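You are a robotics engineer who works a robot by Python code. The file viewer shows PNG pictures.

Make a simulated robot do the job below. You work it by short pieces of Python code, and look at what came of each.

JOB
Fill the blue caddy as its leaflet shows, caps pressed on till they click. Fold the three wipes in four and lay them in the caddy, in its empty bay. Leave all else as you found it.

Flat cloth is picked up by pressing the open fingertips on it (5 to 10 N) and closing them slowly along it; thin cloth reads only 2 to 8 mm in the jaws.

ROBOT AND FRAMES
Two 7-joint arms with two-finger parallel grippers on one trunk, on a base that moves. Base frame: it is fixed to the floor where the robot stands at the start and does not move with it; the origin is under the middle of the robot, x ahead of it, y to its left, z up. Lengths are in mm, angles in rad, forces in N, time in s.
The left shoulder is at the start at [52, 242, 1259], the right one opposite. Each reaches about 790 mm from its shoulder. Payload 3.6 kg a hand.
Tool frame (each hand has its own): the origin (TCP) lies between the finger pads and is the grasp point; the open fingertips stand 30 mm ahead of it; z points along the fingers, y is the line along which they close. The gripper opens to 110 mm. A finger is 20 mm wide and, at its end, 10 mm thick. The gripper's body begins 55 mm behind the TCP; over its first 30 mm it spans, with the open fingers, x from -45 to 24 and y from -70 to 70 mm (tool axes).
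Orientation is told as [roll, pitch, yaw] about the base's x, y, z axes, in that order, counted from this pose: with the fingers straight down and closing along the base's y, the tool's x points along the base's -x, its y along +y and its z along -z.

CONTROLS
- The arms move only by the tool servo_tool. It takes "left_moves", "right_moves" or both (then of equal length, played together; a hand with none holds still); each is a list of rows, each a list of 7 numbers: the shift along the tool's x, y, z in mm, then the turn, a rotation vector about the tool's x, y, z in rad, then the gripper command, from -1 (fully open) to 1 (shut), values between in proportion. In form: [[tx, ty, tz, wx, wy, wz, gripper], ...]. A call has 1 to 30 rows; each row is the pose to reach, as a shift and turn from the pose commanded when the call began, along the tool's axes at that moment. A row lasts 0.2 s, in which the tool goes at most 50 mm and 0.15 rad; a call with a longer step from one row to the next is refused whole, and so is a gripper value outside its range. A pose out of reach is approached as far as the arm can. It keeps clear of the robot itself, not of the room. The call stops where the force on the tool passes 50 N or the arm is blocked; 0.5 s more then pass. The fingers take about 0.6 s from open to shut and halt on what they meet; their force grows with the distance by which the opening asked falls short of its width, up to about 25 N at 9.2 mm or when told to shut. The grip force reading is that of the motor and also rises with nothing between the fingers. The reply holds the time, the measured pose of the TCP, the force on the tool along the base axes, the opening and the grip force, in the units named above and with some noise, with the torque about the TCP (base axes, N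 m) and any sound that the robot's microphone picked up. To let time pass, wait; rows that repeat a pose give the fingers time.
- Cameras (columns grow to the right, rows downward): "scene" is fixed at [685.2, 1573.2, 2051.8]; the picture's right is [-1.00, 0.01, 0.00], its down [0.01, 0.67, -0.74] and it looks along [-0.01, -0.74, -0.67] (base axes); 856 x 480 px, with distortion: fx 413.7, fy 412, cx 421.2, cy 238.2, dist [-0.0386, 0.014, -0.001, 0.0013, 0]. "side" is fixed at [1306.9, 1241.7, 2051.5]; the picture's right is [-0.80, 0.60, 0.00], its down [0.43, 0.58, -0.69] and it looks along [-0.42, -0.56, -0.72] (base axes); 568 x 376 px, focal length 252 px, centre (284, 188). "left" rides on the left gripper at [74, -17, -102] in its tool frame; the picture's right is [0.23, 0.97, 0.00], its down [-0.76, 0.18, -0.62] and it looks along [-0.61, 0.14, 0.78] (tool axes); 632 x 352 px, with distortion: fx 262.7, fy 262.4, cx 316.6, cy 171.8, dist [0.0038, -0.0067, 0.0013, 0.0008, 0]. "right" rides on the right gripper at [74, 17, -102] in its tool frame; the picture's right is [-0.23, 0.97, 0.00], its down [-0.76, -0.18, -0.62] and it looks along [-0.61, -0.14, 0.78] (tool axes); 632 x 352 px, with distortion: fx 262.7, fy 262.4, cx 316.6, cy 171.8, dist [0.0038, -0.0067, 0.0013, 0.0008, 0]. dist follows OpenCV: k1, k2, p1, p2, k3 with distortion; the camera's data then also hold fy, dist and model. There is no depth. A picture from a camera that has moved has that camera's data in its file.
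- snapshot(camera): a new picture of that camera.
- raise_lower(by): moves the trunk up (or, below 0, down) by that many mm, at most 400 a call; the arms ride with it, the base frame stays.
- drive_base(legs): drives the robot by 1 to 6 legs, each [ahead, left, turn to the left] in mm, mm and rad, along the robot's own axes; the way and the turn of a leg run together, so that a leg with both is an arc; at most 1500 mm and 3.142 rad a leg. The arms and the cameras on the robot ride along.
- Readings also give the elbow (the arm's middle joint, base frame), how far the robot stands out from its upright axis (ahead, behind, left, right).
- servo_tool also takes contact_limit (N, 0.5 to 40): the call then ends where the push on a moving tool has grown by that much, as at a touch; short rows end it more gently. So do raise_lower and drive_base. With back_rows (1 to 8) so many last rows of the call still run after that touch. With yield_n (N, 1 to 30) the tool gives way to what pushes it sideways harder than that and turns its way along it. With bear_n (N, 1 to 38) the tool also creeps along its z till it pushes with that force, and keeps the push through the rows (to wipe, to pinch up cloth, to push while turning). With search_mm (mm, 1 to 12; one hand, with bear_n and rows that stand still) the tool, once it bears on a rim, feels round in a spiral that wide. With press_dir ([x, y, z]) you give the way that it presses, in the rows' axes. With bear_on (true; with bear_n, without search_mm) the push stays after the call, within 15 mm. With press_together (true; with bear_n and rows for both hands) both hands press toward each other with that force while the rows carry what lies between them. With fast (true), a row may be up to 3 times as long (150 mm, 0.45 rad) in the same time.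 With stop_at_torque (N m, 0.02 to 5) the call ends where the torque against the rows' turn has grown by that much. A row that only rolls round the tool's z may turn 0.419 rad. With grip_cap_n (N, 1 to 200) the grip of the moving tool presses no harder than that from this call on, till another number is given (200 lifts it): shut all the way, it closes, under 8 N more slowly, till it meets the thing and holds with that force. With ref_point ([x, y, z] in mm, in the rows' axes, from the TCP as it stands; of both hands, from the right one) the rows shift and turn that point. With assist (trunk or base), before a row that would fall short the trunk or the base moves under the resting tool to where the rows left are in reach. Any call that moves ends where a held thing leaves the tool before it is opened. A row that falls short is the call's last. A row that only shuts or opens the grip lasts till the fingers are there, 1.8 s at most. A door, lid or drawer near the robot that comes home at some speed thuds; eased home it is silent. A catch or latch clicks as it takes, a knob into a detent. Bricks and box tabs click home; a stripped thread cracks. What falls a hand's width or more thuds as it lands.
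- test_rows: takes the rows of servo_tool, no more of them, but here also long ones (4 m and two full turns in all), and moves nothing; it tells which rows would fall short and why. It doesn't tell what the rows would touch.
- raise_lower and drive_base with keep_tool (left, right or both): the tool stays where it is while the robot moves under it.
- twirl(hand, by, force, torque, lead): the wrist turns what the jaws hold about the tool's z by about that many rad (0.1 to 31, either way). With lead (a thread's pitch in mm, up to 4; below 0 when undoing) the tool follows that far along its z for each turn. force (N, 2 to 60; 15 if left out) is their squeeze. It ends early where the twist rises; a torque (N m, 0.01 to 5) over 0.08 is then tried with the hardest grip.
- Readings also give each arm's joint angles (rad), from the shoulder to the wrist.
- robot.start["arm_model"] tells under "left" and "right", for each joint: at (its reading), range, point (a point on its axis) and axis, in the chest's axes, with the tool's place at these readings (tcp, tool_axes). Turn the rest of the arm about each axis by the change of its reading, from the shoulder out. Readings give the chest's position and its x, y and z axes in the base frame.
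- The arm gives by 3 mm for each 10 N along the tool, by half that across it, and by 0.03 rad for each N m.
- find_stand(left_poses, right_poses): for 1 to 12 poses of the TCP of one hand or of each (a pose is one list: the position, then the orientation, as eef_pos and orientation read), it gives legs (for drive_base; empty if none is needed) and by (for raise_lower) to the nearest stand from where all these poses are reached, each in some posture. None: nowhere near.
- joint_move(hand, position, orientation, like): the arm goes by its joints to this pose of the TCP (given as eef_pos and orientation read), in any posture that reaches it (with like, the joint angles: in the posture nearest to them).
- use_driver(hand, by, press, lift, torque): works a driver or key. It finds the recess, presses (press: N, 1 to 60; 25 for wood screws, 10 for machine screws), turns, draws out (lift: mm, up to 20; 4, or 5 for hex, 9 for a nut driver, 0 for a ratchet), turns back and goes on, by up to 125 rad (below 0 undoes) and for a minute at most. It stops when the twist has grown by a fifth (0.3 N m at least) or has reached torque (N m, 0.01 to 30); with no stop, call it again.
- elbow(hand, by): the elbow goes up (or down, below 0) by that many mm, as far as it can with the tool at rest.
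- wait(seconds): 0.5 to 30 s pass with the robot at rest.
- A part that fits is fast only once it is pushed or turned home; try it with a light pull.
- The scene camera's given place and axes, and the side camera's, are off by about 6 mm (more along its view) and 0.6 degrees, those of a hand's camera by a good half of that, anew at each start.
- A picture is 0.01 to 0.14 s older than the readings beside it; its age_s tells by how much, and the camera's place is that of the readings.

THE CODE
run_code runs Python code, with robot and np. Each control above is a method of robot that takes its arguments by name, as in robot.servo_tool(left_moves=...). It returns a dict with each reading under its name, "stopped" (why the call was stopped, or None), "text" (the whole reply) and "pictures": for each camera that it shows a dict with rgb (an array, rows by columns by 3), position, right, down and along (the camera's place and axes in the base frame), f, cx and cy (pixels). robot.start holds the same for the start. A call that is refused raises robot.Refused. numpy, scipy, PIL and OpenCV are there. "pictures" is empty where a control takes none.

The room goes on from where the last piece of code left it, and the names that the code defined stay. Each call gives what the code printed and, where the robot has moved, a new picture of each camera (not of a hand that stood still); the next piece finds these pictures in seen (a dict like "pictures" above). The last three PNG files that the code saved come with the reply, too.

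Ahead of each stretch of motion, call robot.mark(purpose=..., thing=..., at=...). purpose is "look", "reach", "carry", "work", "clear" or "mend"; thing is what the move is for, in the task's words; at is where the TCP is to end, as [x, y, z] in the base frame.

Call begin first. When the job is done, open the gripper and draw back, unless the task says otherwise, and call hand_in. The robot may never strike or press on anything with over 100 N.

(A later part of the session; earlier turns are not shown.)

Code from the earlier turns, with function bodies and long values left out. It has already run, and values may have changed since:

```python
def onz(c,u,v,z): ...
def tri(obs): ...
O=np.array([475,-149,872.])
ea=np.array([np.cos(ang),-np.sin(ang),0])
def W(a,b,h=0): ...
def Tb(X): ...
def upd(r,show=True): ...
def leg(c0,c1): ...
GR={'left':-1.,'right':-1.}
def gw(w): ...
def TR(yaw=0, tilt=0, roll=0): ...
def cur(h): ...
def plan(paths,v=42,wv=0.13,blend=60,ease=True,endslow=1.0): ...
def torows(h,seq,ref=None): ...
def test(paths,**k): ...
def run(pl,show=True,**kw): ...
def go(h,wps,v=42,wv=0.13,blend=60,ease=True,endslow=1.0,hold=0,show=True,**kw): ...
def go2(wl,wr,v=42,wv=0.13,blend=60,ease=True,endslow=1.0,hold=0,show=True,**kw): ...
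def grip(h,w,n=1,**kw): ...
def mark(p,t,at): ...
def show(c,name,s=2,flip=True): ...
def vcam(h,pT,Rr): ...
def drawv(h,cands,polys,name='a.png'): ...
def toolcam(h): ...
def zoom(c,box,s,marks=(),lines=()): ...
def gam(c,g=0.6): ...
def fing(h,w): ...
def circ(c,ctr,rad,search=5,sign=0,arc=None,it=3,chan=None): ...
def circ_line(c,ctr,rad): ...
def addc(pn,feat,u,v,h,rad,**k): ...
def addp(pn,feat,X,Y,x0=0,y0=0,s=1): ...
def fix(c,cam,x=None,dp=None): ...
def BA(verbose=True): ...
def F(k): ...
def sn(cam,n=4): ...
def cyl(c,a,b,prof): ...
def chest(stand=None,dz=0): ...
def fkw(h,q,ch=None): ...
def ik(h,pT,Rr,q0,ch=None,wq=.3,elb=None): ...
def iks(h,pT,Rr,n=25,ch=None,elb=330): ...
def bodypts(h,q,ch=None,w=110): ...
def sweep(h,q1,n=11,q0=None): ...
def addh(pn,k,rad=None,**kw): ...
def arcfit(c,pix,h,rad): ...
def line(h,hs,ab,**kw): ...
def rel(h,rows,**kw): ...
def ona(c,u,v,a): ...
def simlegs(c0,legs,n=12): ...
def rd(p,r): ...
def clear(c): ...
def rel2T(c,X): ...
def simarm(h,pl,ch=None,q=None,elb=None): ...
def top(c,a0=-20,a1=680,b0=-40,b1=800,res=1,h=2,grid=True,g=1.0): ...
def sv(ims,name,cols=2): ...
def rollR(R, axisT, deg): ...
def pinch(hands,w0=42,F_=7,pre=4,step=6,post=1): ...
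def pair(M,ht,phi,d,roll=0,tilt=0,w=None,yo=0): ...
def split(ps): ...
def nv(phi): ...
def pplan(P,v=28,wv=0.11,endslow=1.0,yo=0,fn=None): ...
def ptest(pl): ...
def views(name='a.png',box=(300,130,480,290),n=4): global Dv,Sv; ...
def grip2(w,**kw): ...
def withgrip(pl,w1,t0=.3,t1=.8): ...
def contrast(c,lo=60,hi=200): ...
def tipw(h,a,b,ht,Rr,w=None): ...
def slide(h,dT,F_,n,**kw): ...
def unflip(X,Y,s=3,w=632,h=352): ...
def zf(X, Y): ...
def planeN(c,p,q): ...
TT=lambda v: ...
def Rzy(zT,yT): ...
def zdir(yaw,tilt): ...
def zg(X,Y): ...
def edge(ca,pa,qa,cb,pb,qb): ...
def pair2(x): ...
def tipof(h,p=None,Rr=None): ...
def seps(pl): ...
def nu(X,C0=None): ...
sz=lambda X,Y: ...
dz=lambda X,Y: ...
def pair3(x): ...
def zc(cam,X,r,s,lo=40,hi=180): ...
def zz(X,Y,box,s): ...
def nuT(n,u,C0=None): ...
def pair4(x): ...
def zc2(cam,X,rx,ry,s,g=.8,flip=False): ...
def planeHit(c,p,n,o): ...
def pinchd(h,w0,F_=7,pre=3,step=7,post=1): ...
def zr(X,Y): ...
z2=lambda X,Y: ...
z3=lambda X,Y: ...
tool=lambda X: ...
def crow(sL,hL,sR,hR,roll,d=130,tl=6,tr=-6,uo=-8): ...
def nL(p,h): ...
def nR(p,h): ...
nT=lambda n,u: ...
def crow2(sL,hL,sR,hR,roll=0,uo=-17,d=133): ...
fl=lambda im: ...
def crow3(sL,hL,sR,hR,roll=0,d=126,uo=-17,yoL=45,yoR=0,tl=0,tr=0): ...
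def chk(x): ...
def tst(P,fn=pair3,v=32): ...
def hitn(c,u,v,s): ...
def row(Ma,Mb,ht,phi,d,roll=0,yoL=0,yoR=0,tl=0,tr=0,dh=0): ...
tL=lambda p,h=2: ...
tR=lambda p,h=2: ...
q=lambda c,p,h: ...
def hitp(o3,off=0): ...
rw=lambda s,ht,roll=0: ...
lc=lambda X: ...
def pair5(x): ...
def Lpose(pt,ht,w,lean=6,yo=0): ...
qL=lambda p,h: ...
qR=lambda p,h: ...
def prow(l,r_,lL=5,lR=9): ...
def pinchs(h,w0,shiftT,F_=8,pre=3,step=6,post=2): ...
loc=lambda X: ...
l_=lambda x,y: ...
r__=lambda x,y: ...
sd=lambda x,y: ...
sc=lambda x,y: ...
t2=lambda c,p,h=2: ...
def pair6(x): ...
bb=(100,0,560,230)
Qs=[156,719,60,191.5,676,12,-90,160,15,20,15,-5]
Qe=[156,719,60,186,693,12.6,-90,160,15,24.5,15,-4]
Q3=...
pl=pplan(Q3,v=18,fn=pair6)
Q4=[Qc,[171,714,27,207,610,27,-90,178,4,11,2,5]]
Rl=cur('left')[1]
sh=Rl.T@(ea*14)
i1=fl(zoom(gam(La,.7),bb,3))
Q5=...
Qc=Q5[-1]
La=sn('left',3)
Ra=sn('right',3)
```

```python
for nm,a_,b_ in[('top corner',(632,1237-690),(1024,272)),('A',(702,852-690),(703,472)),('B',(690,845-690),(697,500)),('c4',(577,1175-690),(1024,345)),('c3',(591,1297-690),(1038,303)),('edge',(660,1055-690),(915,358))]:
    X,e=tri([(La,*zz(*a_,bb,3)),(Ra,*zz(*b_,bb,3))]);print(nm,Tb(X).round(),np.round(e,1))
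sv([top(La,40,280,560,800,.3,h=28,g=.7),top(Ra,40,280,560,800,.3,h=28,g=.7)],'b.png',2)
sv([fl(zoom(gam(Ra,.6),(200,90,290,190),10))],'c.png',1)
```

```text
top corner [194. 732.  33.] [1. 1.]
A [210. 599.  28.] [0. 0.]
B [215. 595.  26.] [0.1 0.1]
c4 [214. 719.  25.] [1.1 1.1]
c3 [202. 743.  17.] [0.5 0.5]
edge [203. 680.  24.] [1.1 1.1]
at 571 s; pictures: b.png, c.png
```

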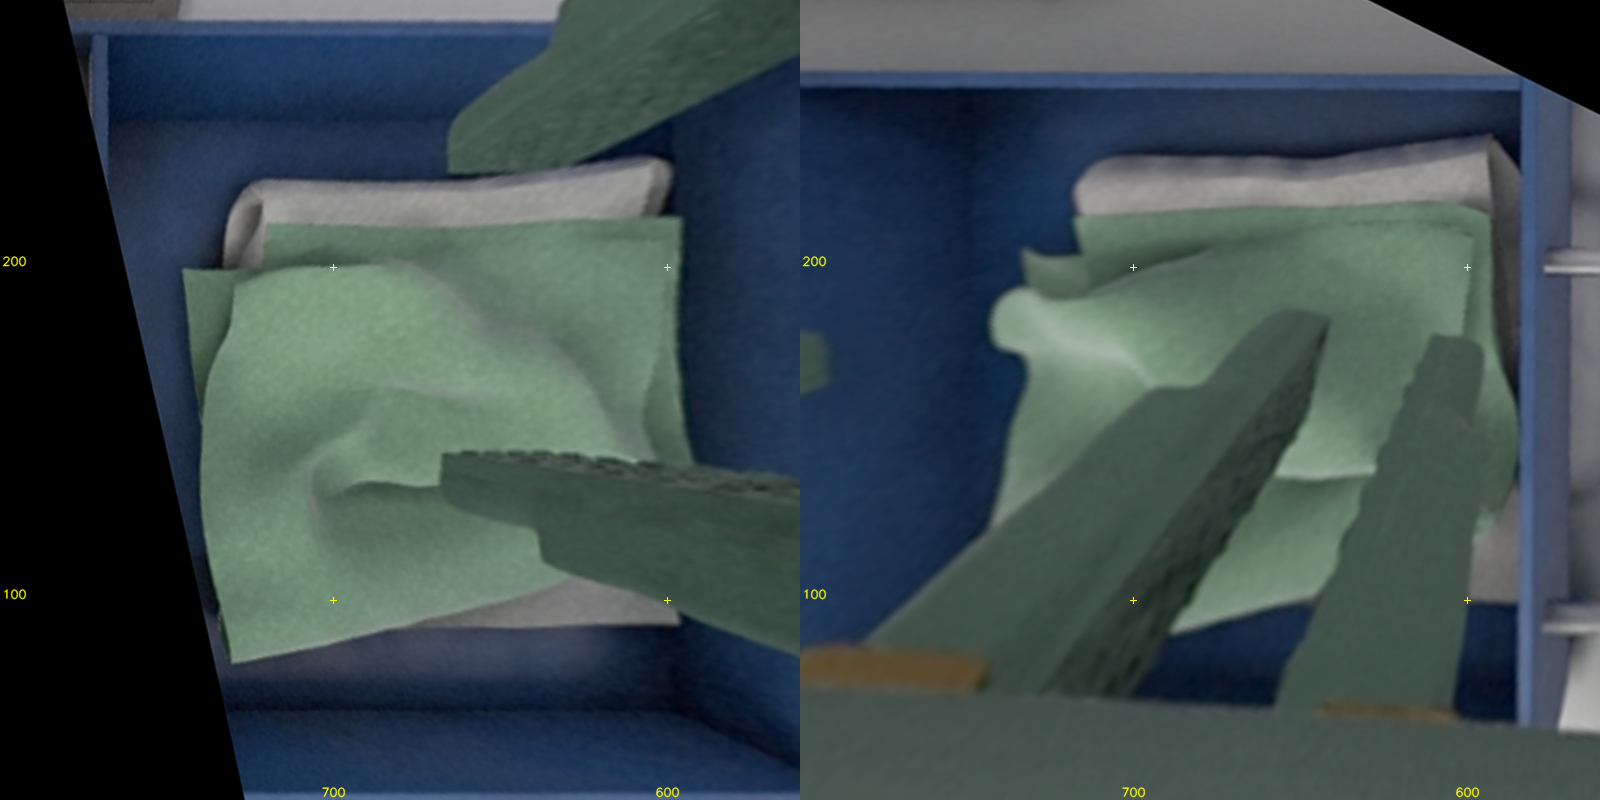

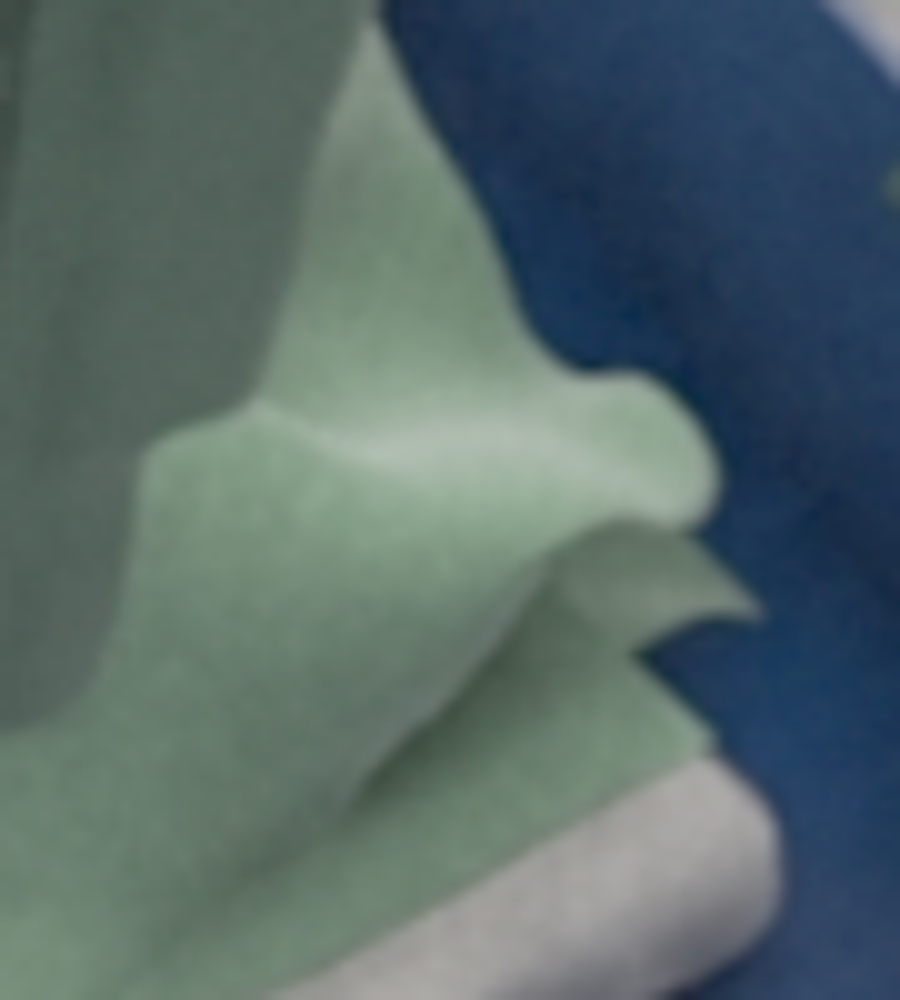

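```python
mark('mend','green wipe',(180,632,105))
wl=[tipw('left',190,712,112,TR(-90,4),16)]
wr=[tipw('right',182,632,78,pair6([0,0,0,0,0,0,-90,176,0,8,0,0])[1][1],38)]
pl=plan({'left':wl,'right':wr},24,.11,10)
if ptest(pl):
    r=run(pl)
    La=sn('left',3);Ra=sn('right',3)
    sv([fl(zoom(gam(La,.7),(130,0,430,220),4)),fl(zoom(gam(Ra,.7),(160,10,460,230),4))],'b.png',1)
```

```text
4 rows: every row is in reach
t=572.3 stopped=None
 left: T[190.2 714.4 145.5] o[-0.002 -0.073 -1.571] F[ 0.4  1.3 -0.5] w=16.0 g=0.0 el[ -5. 940. 306.] q[ 0.96  1.02 -0.98  2.07  1.97 -2.02  0.03]
 right: T[182.  627.8 111.6] o[-0.14  -0.009  3.069] F[ 0.3 -1.1  0.9] w=38.0 g=0.1 el[122. 321. 341.] q[ 1.43 -0.29 -1.67  1.15  1.85 -1.56 -1.15]
  | left joints allow a turn about the tool's z of: [2.967, -2.269]
  | right joints allow a turn about the tool's z of: [4.363, -1.745]
at 572 s; pictures: scene, right, left, side, b.png
```

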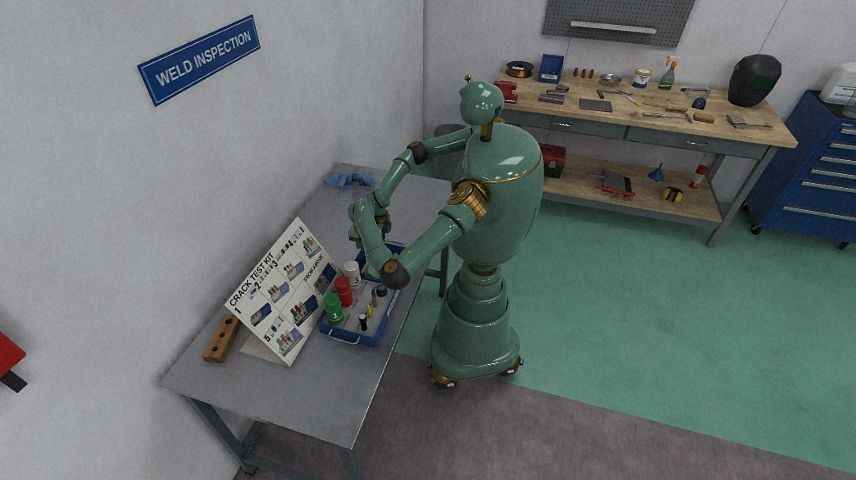

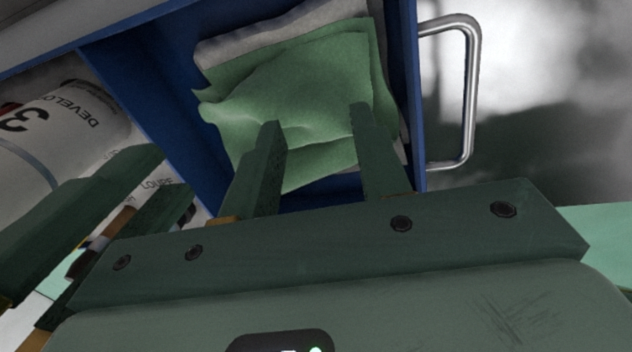

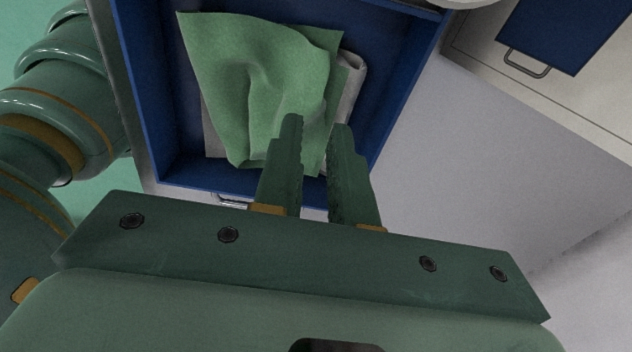

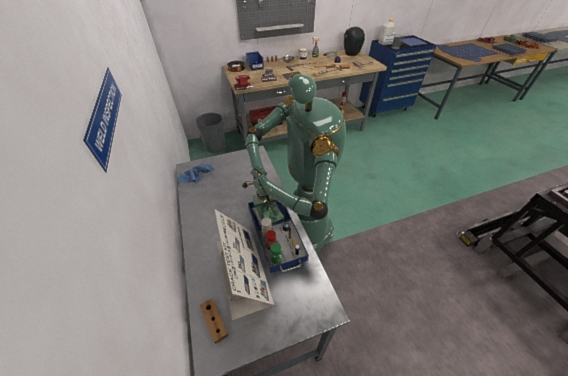

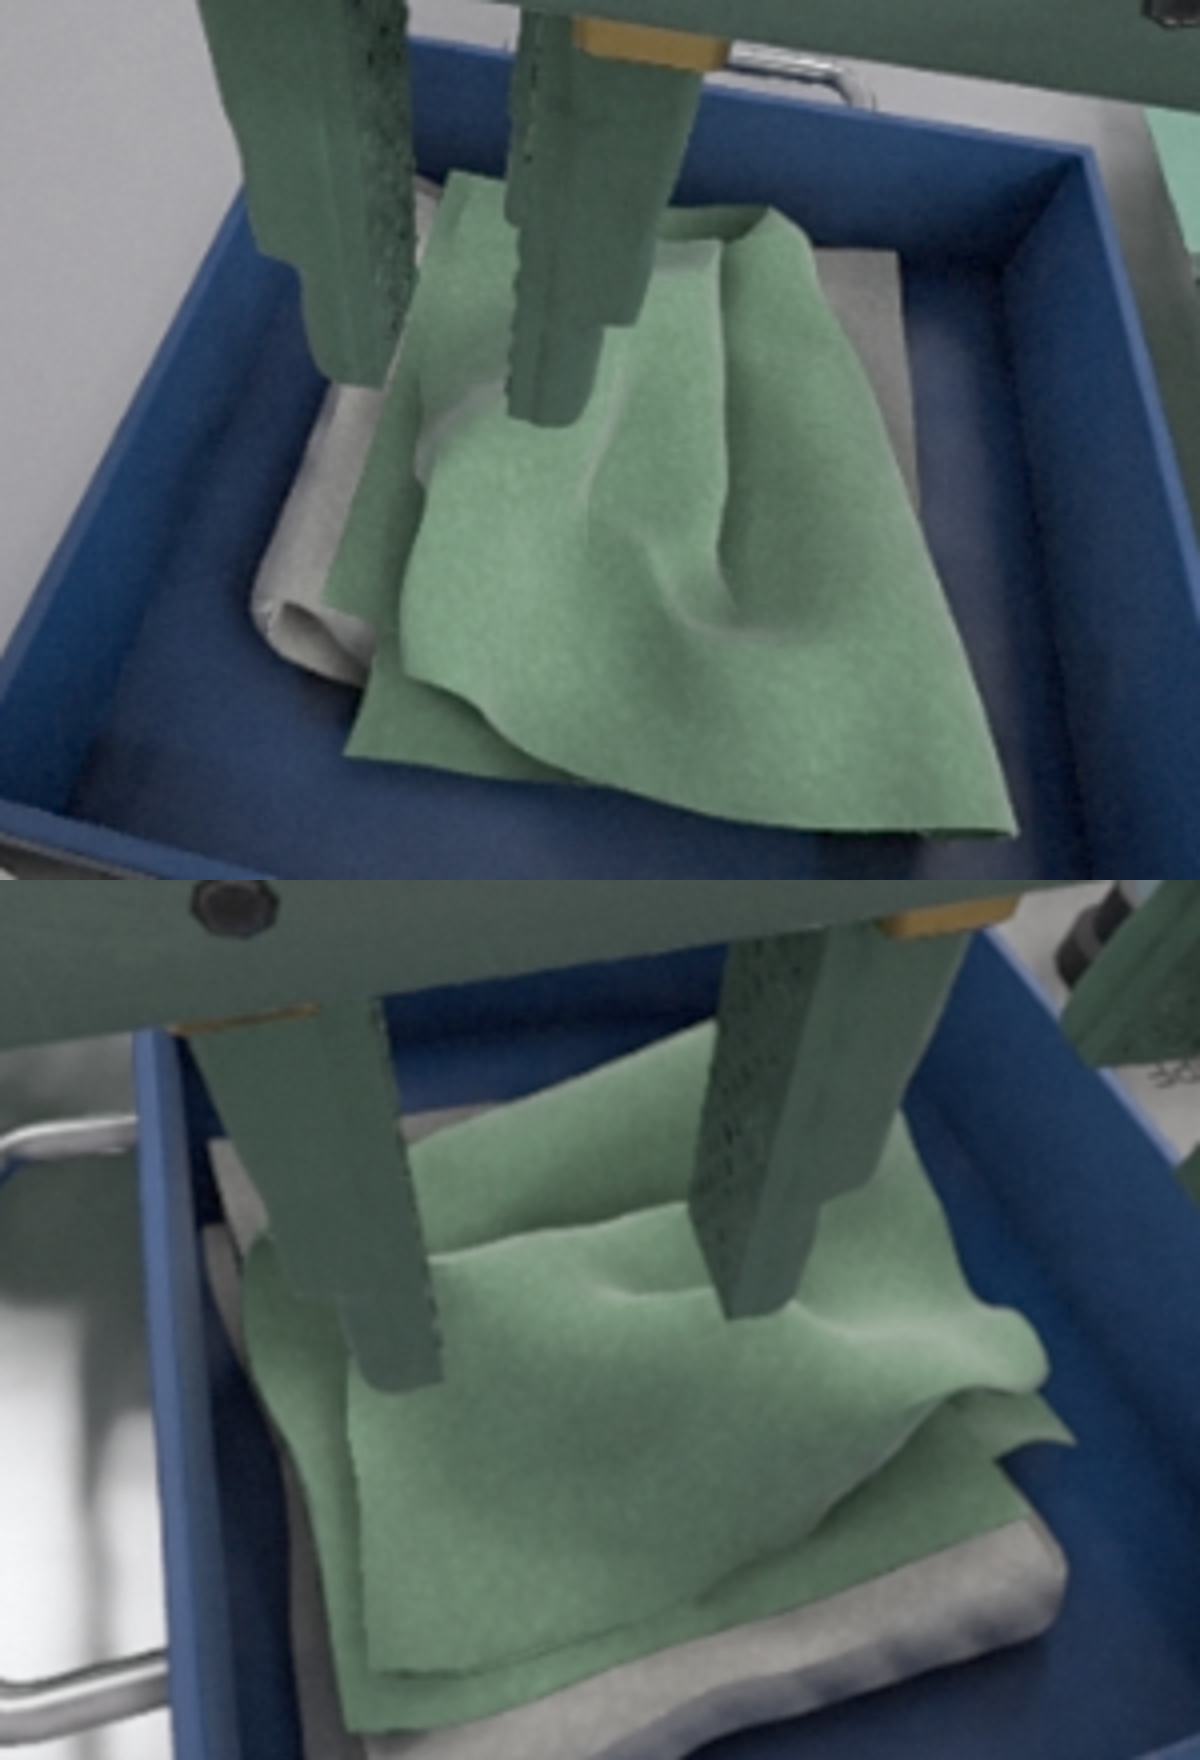

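```python
Rr=pair6([0,0,0,0,0,0,-90,176,0,8,0,-10])[1][1]
mark('mend','green wipe',(124,630,50))
r=go('right',[tipw('right',135,633,62,Rr),tipw('right',118,634,46,Rr),tipw('right',118,634,27,Rr)],v=22,blend=12,show=False)
Ra=sn('right',1);La=sn('left',1);i1=fl(zoom(gam(La,.7),(130,0,430,220),3));i2=fl(zoom(gam(Ra,.7),(160,10,460,230),3))
pl={'right':[(W(*tipw('right',118,634,h_,Rr)[0]),Rr,GR['right']) for h_ in np.arange(25,9,-1.6)]}
r=run(pl,contact_limit=2.0);t0=tipof('right');print(t0)
r=go('right',[tipw('right',92,634,t0[2]-.3,Rr)],v=8)
La=sn('left',2);Ra=sn('right',2)
sv([i1,i2,fl(zoom(gam(La,.7),(130,0,430,220),3)),fl(zoom(gam(Ra,.7),(160,10,460,230),3))],'b.png',2)
```

```text
t=576.4 stopped=stopped in row 10 (right hand): the force on the tool changed by as much as was asked; the commanded pose now lies on the row's line, as far along as the tool got
 left: T[190.2 714.2 145.6] o[ 0.    -0.071 -1.572] F[ 0.6  0.4 -0.2] w=16.0 g=0.0 el[ -5. 940. 306.] q[ 0.97  1.02 -0.98  2.07  1.97 -2.02  0.03]
 right: T[123.3 630.1  47.2] o[-0.122 -0.183  3.069] F[0.4 0.1 2. ] w=37.8 g=0.0 el[105. 327. 297.] q[ 1.27 -0.31 -1.73  1.12  1.88 -1.5  -1.18]
  | right joints allow a turn about the tool's z of: [4.363, -1.745]
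  | stopped in row 10 (right hand): the force on the tool changed by as much as was asked; the commanded pose now lies on the row's line, as far along as the tool got
[118.12616493 634.14790981  13.42019456]
t=577.7 stopped=None
 left: T[190.2 714.2 145.6] o[ 0.    -0.071 -1.572] F[ 0.6  0.5 -0.3] w=16.0 g=0.0 el[ -5. 940. 306.] q[ 0.97  1.02 -0.98  2.07  1.97 -2.02  0.03]
 right: T[ 97.1 629.4  46.1] o[-0.131 -0.187  3.069] F[0.4 0.1 1. ] w=38.0 g=0.0 el[106. 320. 294.] q[ 1.26 -0.29 -1.76  1.23  1.84 -1.48 -1.09]
  | right joints allow a turn about the tool's z of: [4.189, -1.92]
at 578 s; pictures: scene, right, side, b.png
```

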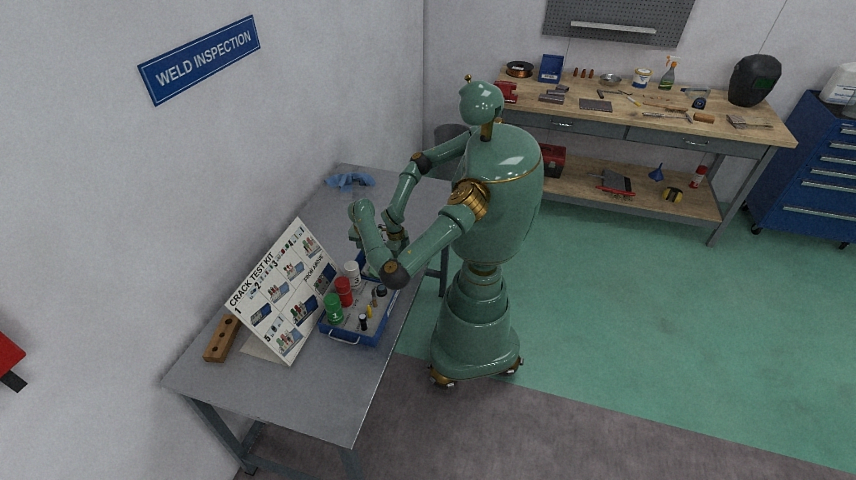

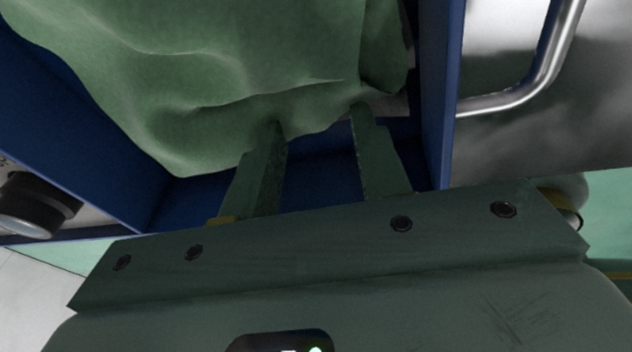

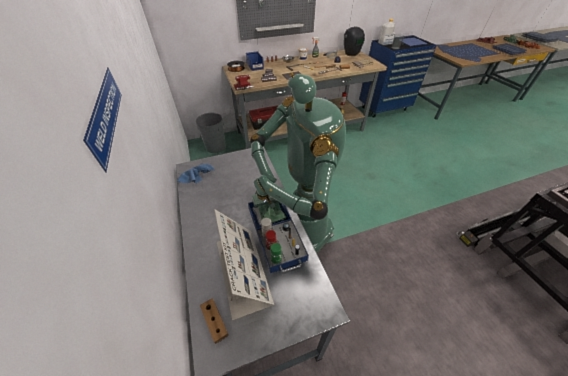

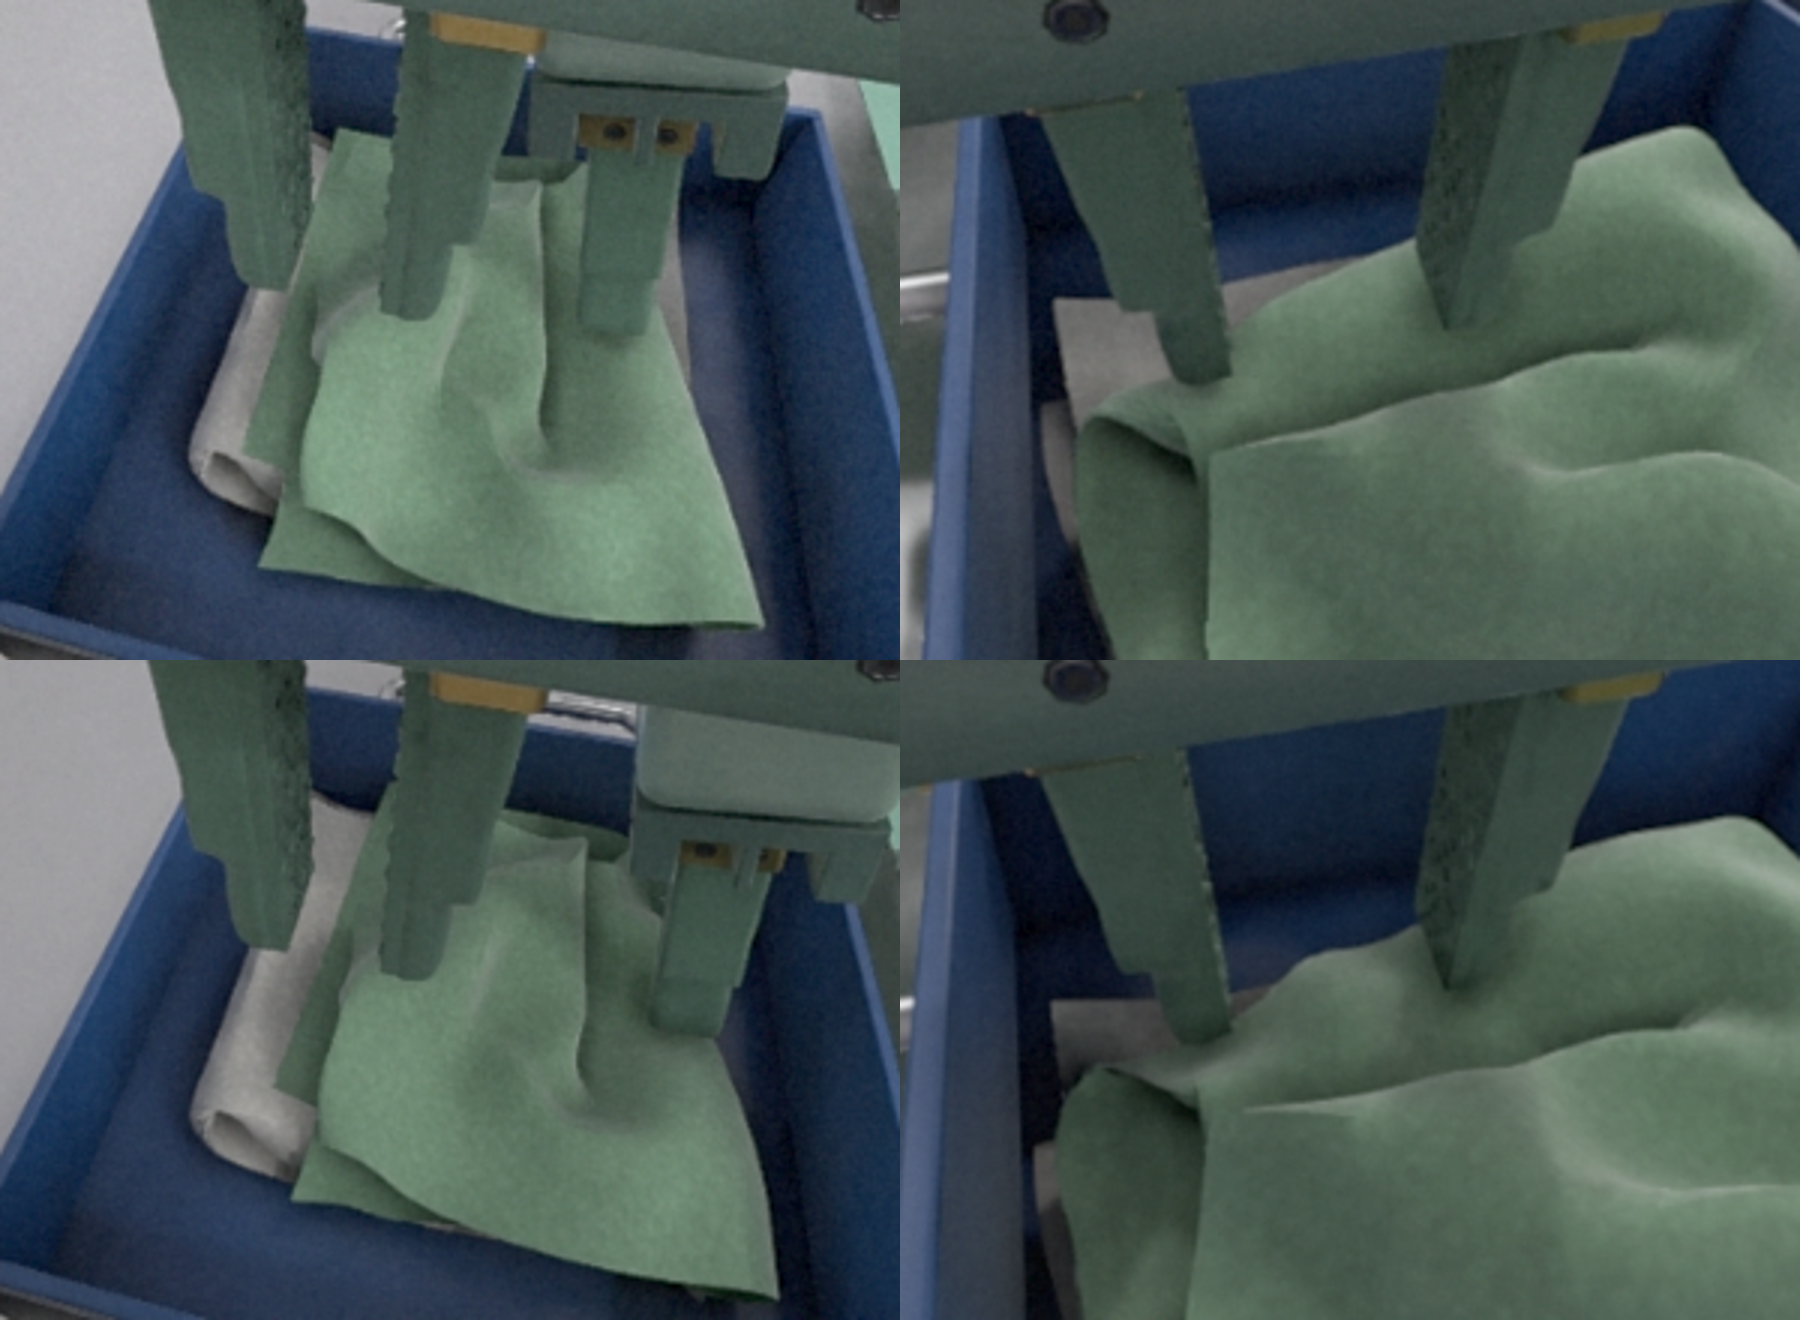

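```python
R90=TR(90,3)
mark('mend','green wipe',(140,611,80))
wps=[tipw('right',94,634,48,Rr),tipw('right',118,622,66,TR(135,4),42),tipw('right',140,613,52,R90,46)]
pl=plan({'right':wps},24,.13,12)
if ptest(pl):
    r=run(pl)
    La=sn('left',3);Ra=sn('right',3)
    sv([fl(zoom(gam(La,.7),(130,0,430,220),4)),fl(zoom(gam(Ra,.7),(160,0,460,220),4))],'b.png',1)
```

```text
15 rows: every row is in reach
t=581.3 stopped=None
 left: T[190.3 714.3 145.6] o[ 0.    -0.071 -1.572] F[ 1.   0.7 -0.1] w=16.0 g=0.1 el[ -5. 940. 306.] q[ 0.96  1.02 -0.98  2.06  1.97 -2.02  0.03]
 right: T[140.2 611.7  87. ] o[-0.002 -0.054  1.568] F[ 0.3 -0.1  0.8] w=47.0 g=0.0 el[124. 328. 370.] q[ 1.55 -0.32 -1.92  1.28  1.95 -1.41  0.46]
  | right joints allow a turn about the tool's z of: [2.618, -3.491]
at 581 s; pictures: scene, right, side, b.png
```

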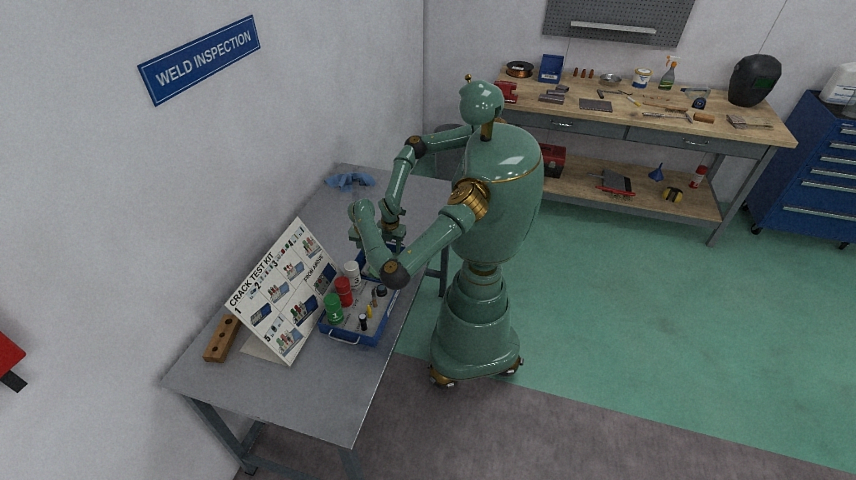

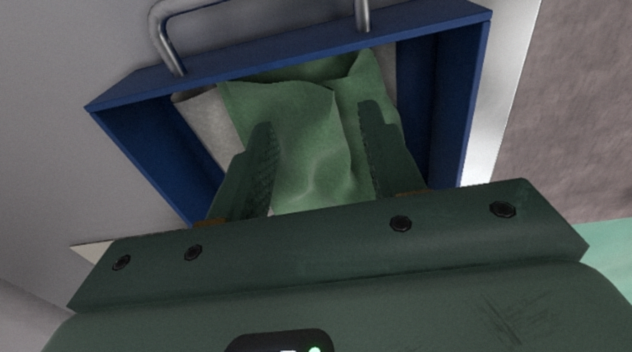

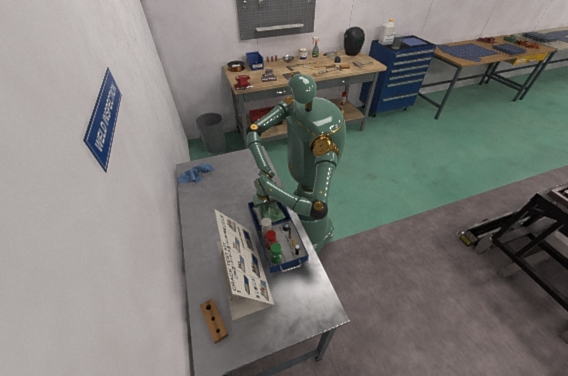

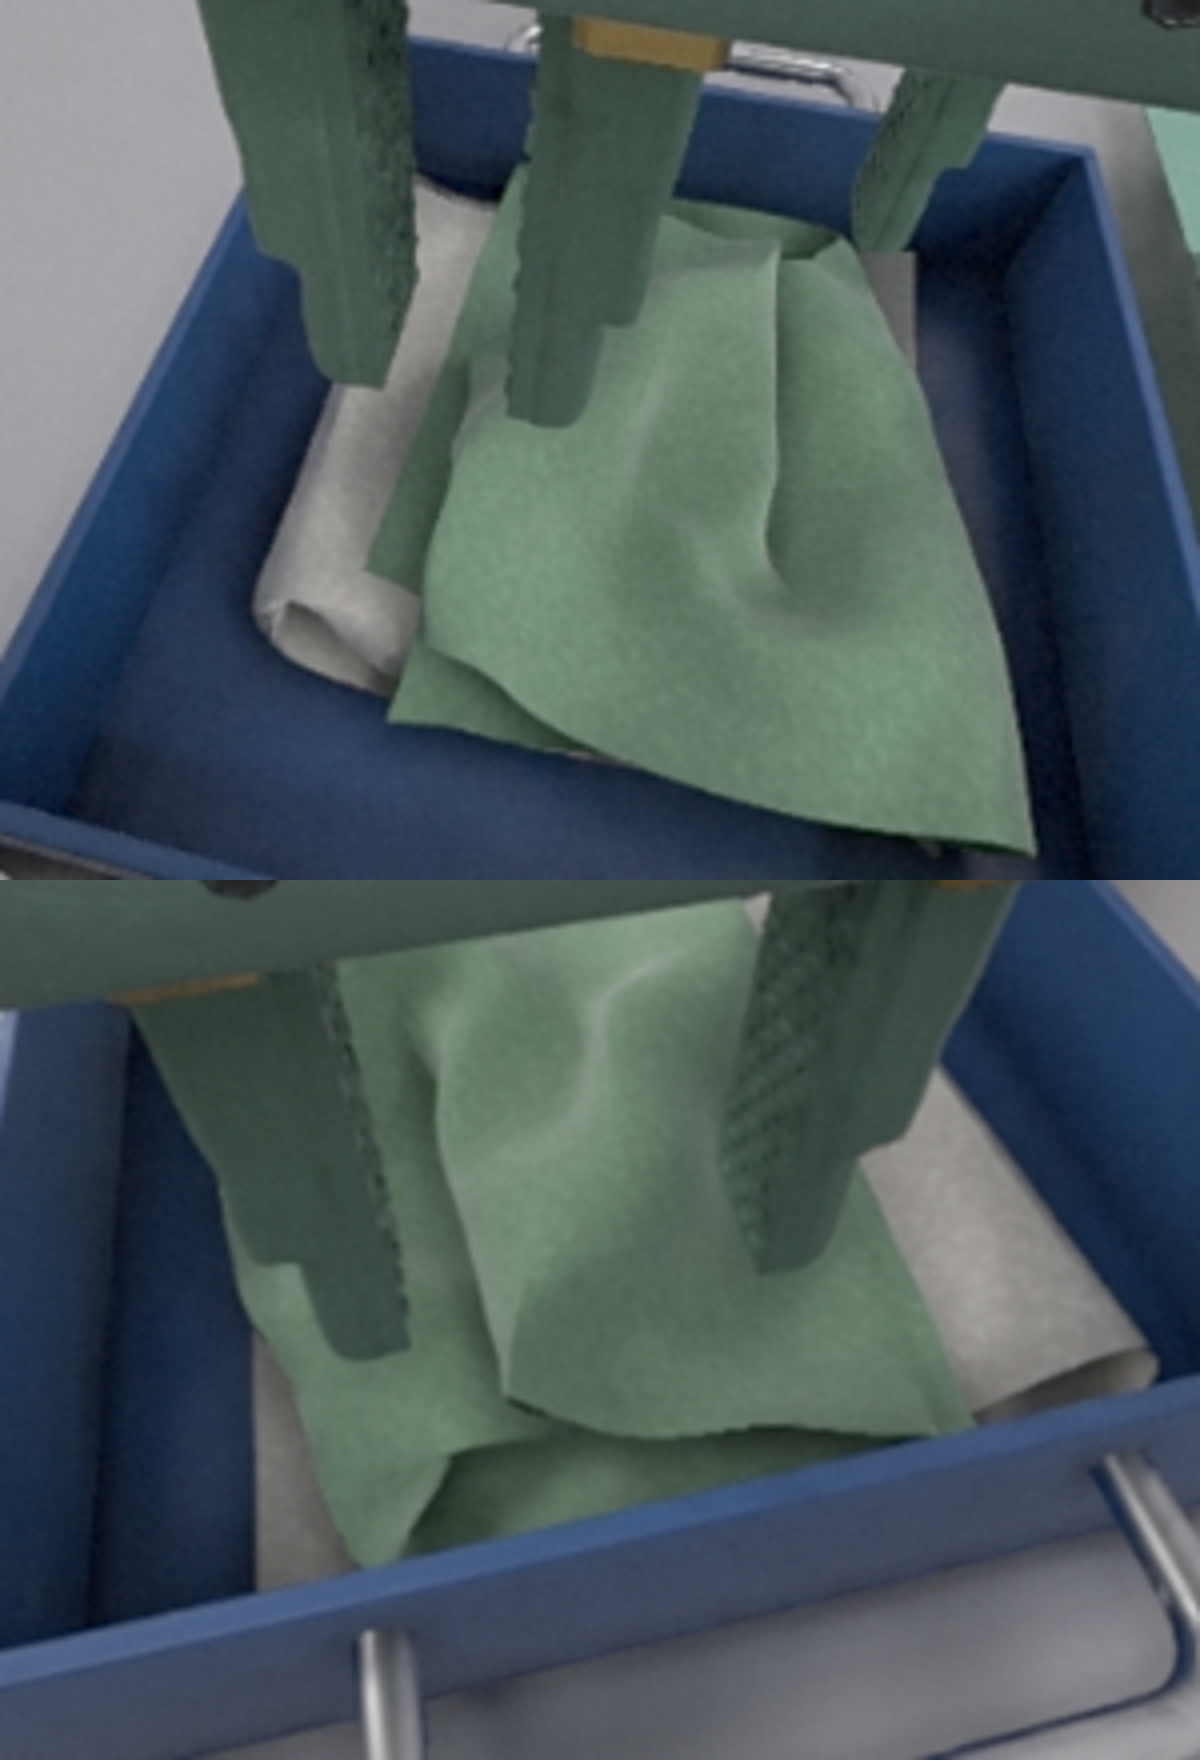

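```python
b1=(130,0,430,220);b2=(160,0,460,220)
for nm,a_,b_ in[('crest end',(778,245),(505,1395)),('bottom run edge',(810,260),(450,1455)),('loop corner',(842,238),(400,1550)),('B',(522,168),(978,1425)),('crest2',(770,560),(437,1075)),('top run edge',(720,232),(650,1437))]:
    X,e=tri([(La,*zz(*a_,b1,4)),(Ra,*zz(b_[0],b_[1]-880,b2,4))]);print(nm,Tb(X).round(),np.round(e,1))
sv([top(La,40,280,560,800,.3,h=26,g=.7),top(Ra,40,280,560,800,.3,h=26,g=.7)],'b.png',2)
```

```text
crest end [127. 606.  33.] [0.7 0.7]
bottom run edge [117. 602.  25.] [1. 1.]
loop corner [108. 590.  23.] [0.9 0.9]
B [197. 587.  26.] [0.7 0.7]
crest2 [125. 685.  19.] [2.2 2.2]
top run edge [144. 598.  26.] [4.1 4.1]
at 581 s; pictures: b.png
```

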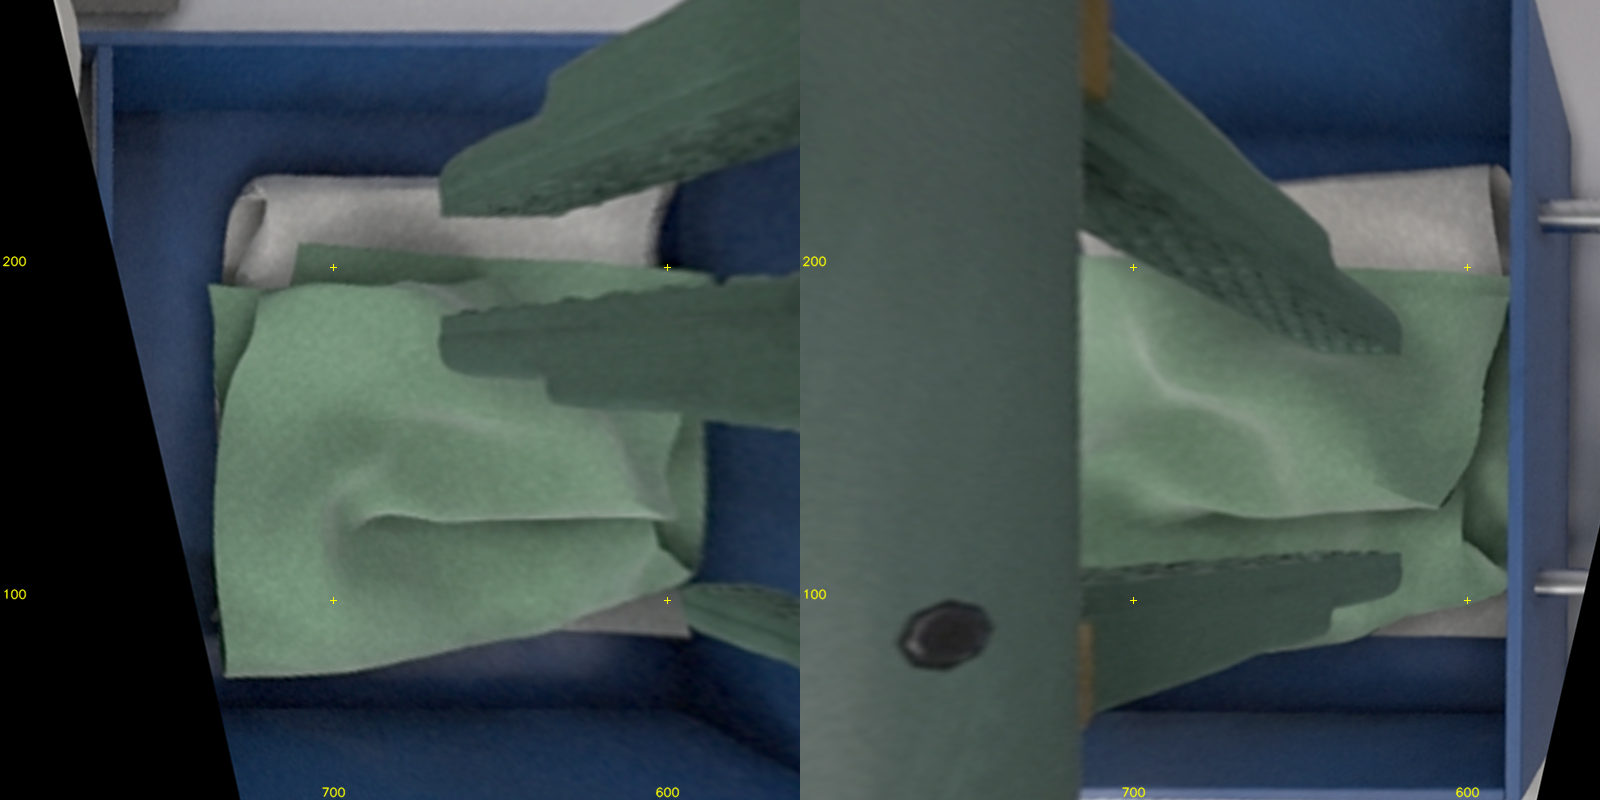

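```python
R90=TR(90,1)
mark('mend','green wipe',(132,617,45))
r=go('right',[tipw('right',143.5,617,36,R90,43),tipw('right',144.5,617,19,R90,43)],v=14,blend=5,show=False)
pl={'right':[(W(*tipw('right',144.5,617,h_,R90)[0]),R90,GR['right']) for h_ in np.arange(17,4,-1.6)]}
r=run(pl,False,contact_limit=2.5);t0=tipof('right');print(t0,r['stopped'] is not None)
def spread(w0,w1,F_=5,n=5):
    Rr=cur('right')[1];sh=Rr.T@(-ea*(w1-w0)/2)
    rows=[[0,0,0,0,0,0,gw(w0)]]+[[*[float(x) for x in sh*k/n],0,0,0,gw(w0+(w1-w0)*k/n)] for k in range(1,n+1)]
    GR['right']=gw(w1);return upd(robot.servo_tool(right_moves=rows,bear_n=F_))
Ra=sn('right',1);La=sn('left',1);i1=fl(zoom(gam(La,.7),b1,3));i2=fl(zoom(gam(Ra,.7),b2,3))
r=spread(43,68);print(tipof('right'))
La=sn('left',2);Ra=sn('right',2)
sv([i1,i2,fl(zoom(gam(La,.7),b1,3)),fl(zoom(gam(Ra,.7),b2,3))],'b.png',2)
```

```text
[144.73753386 616.52303301   9.00541484] True
t=586.3 stopped=None
 left: T[190.2 714.2 145.6] o[ 0.    -0.071 -1.572] F[ 0.9  0.8 -0.1] w=16.0 g=0.0 el[ -5. 940. 306.] q[ 0.96  1.02 -0.98  2.07  1.97 -2.02  0.03]
 right: T[133.3 616.3  42.7] o[-1.000e-03 -1.700e-02  1.575e+00] F[ 1.  -0.2  1.9] w=68.2 g=0.1 el[110. 342. 333.] q[ 1.41 -0.37 -1.94  1.16  1.87 -1.43  0.43]
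  | right joints allow a turn about the tool's z of: [2.618, -3.491]
[133.35740537 616.78964726   8.20434989]
at 586 s; pictures: scene, right, side, b.png
```

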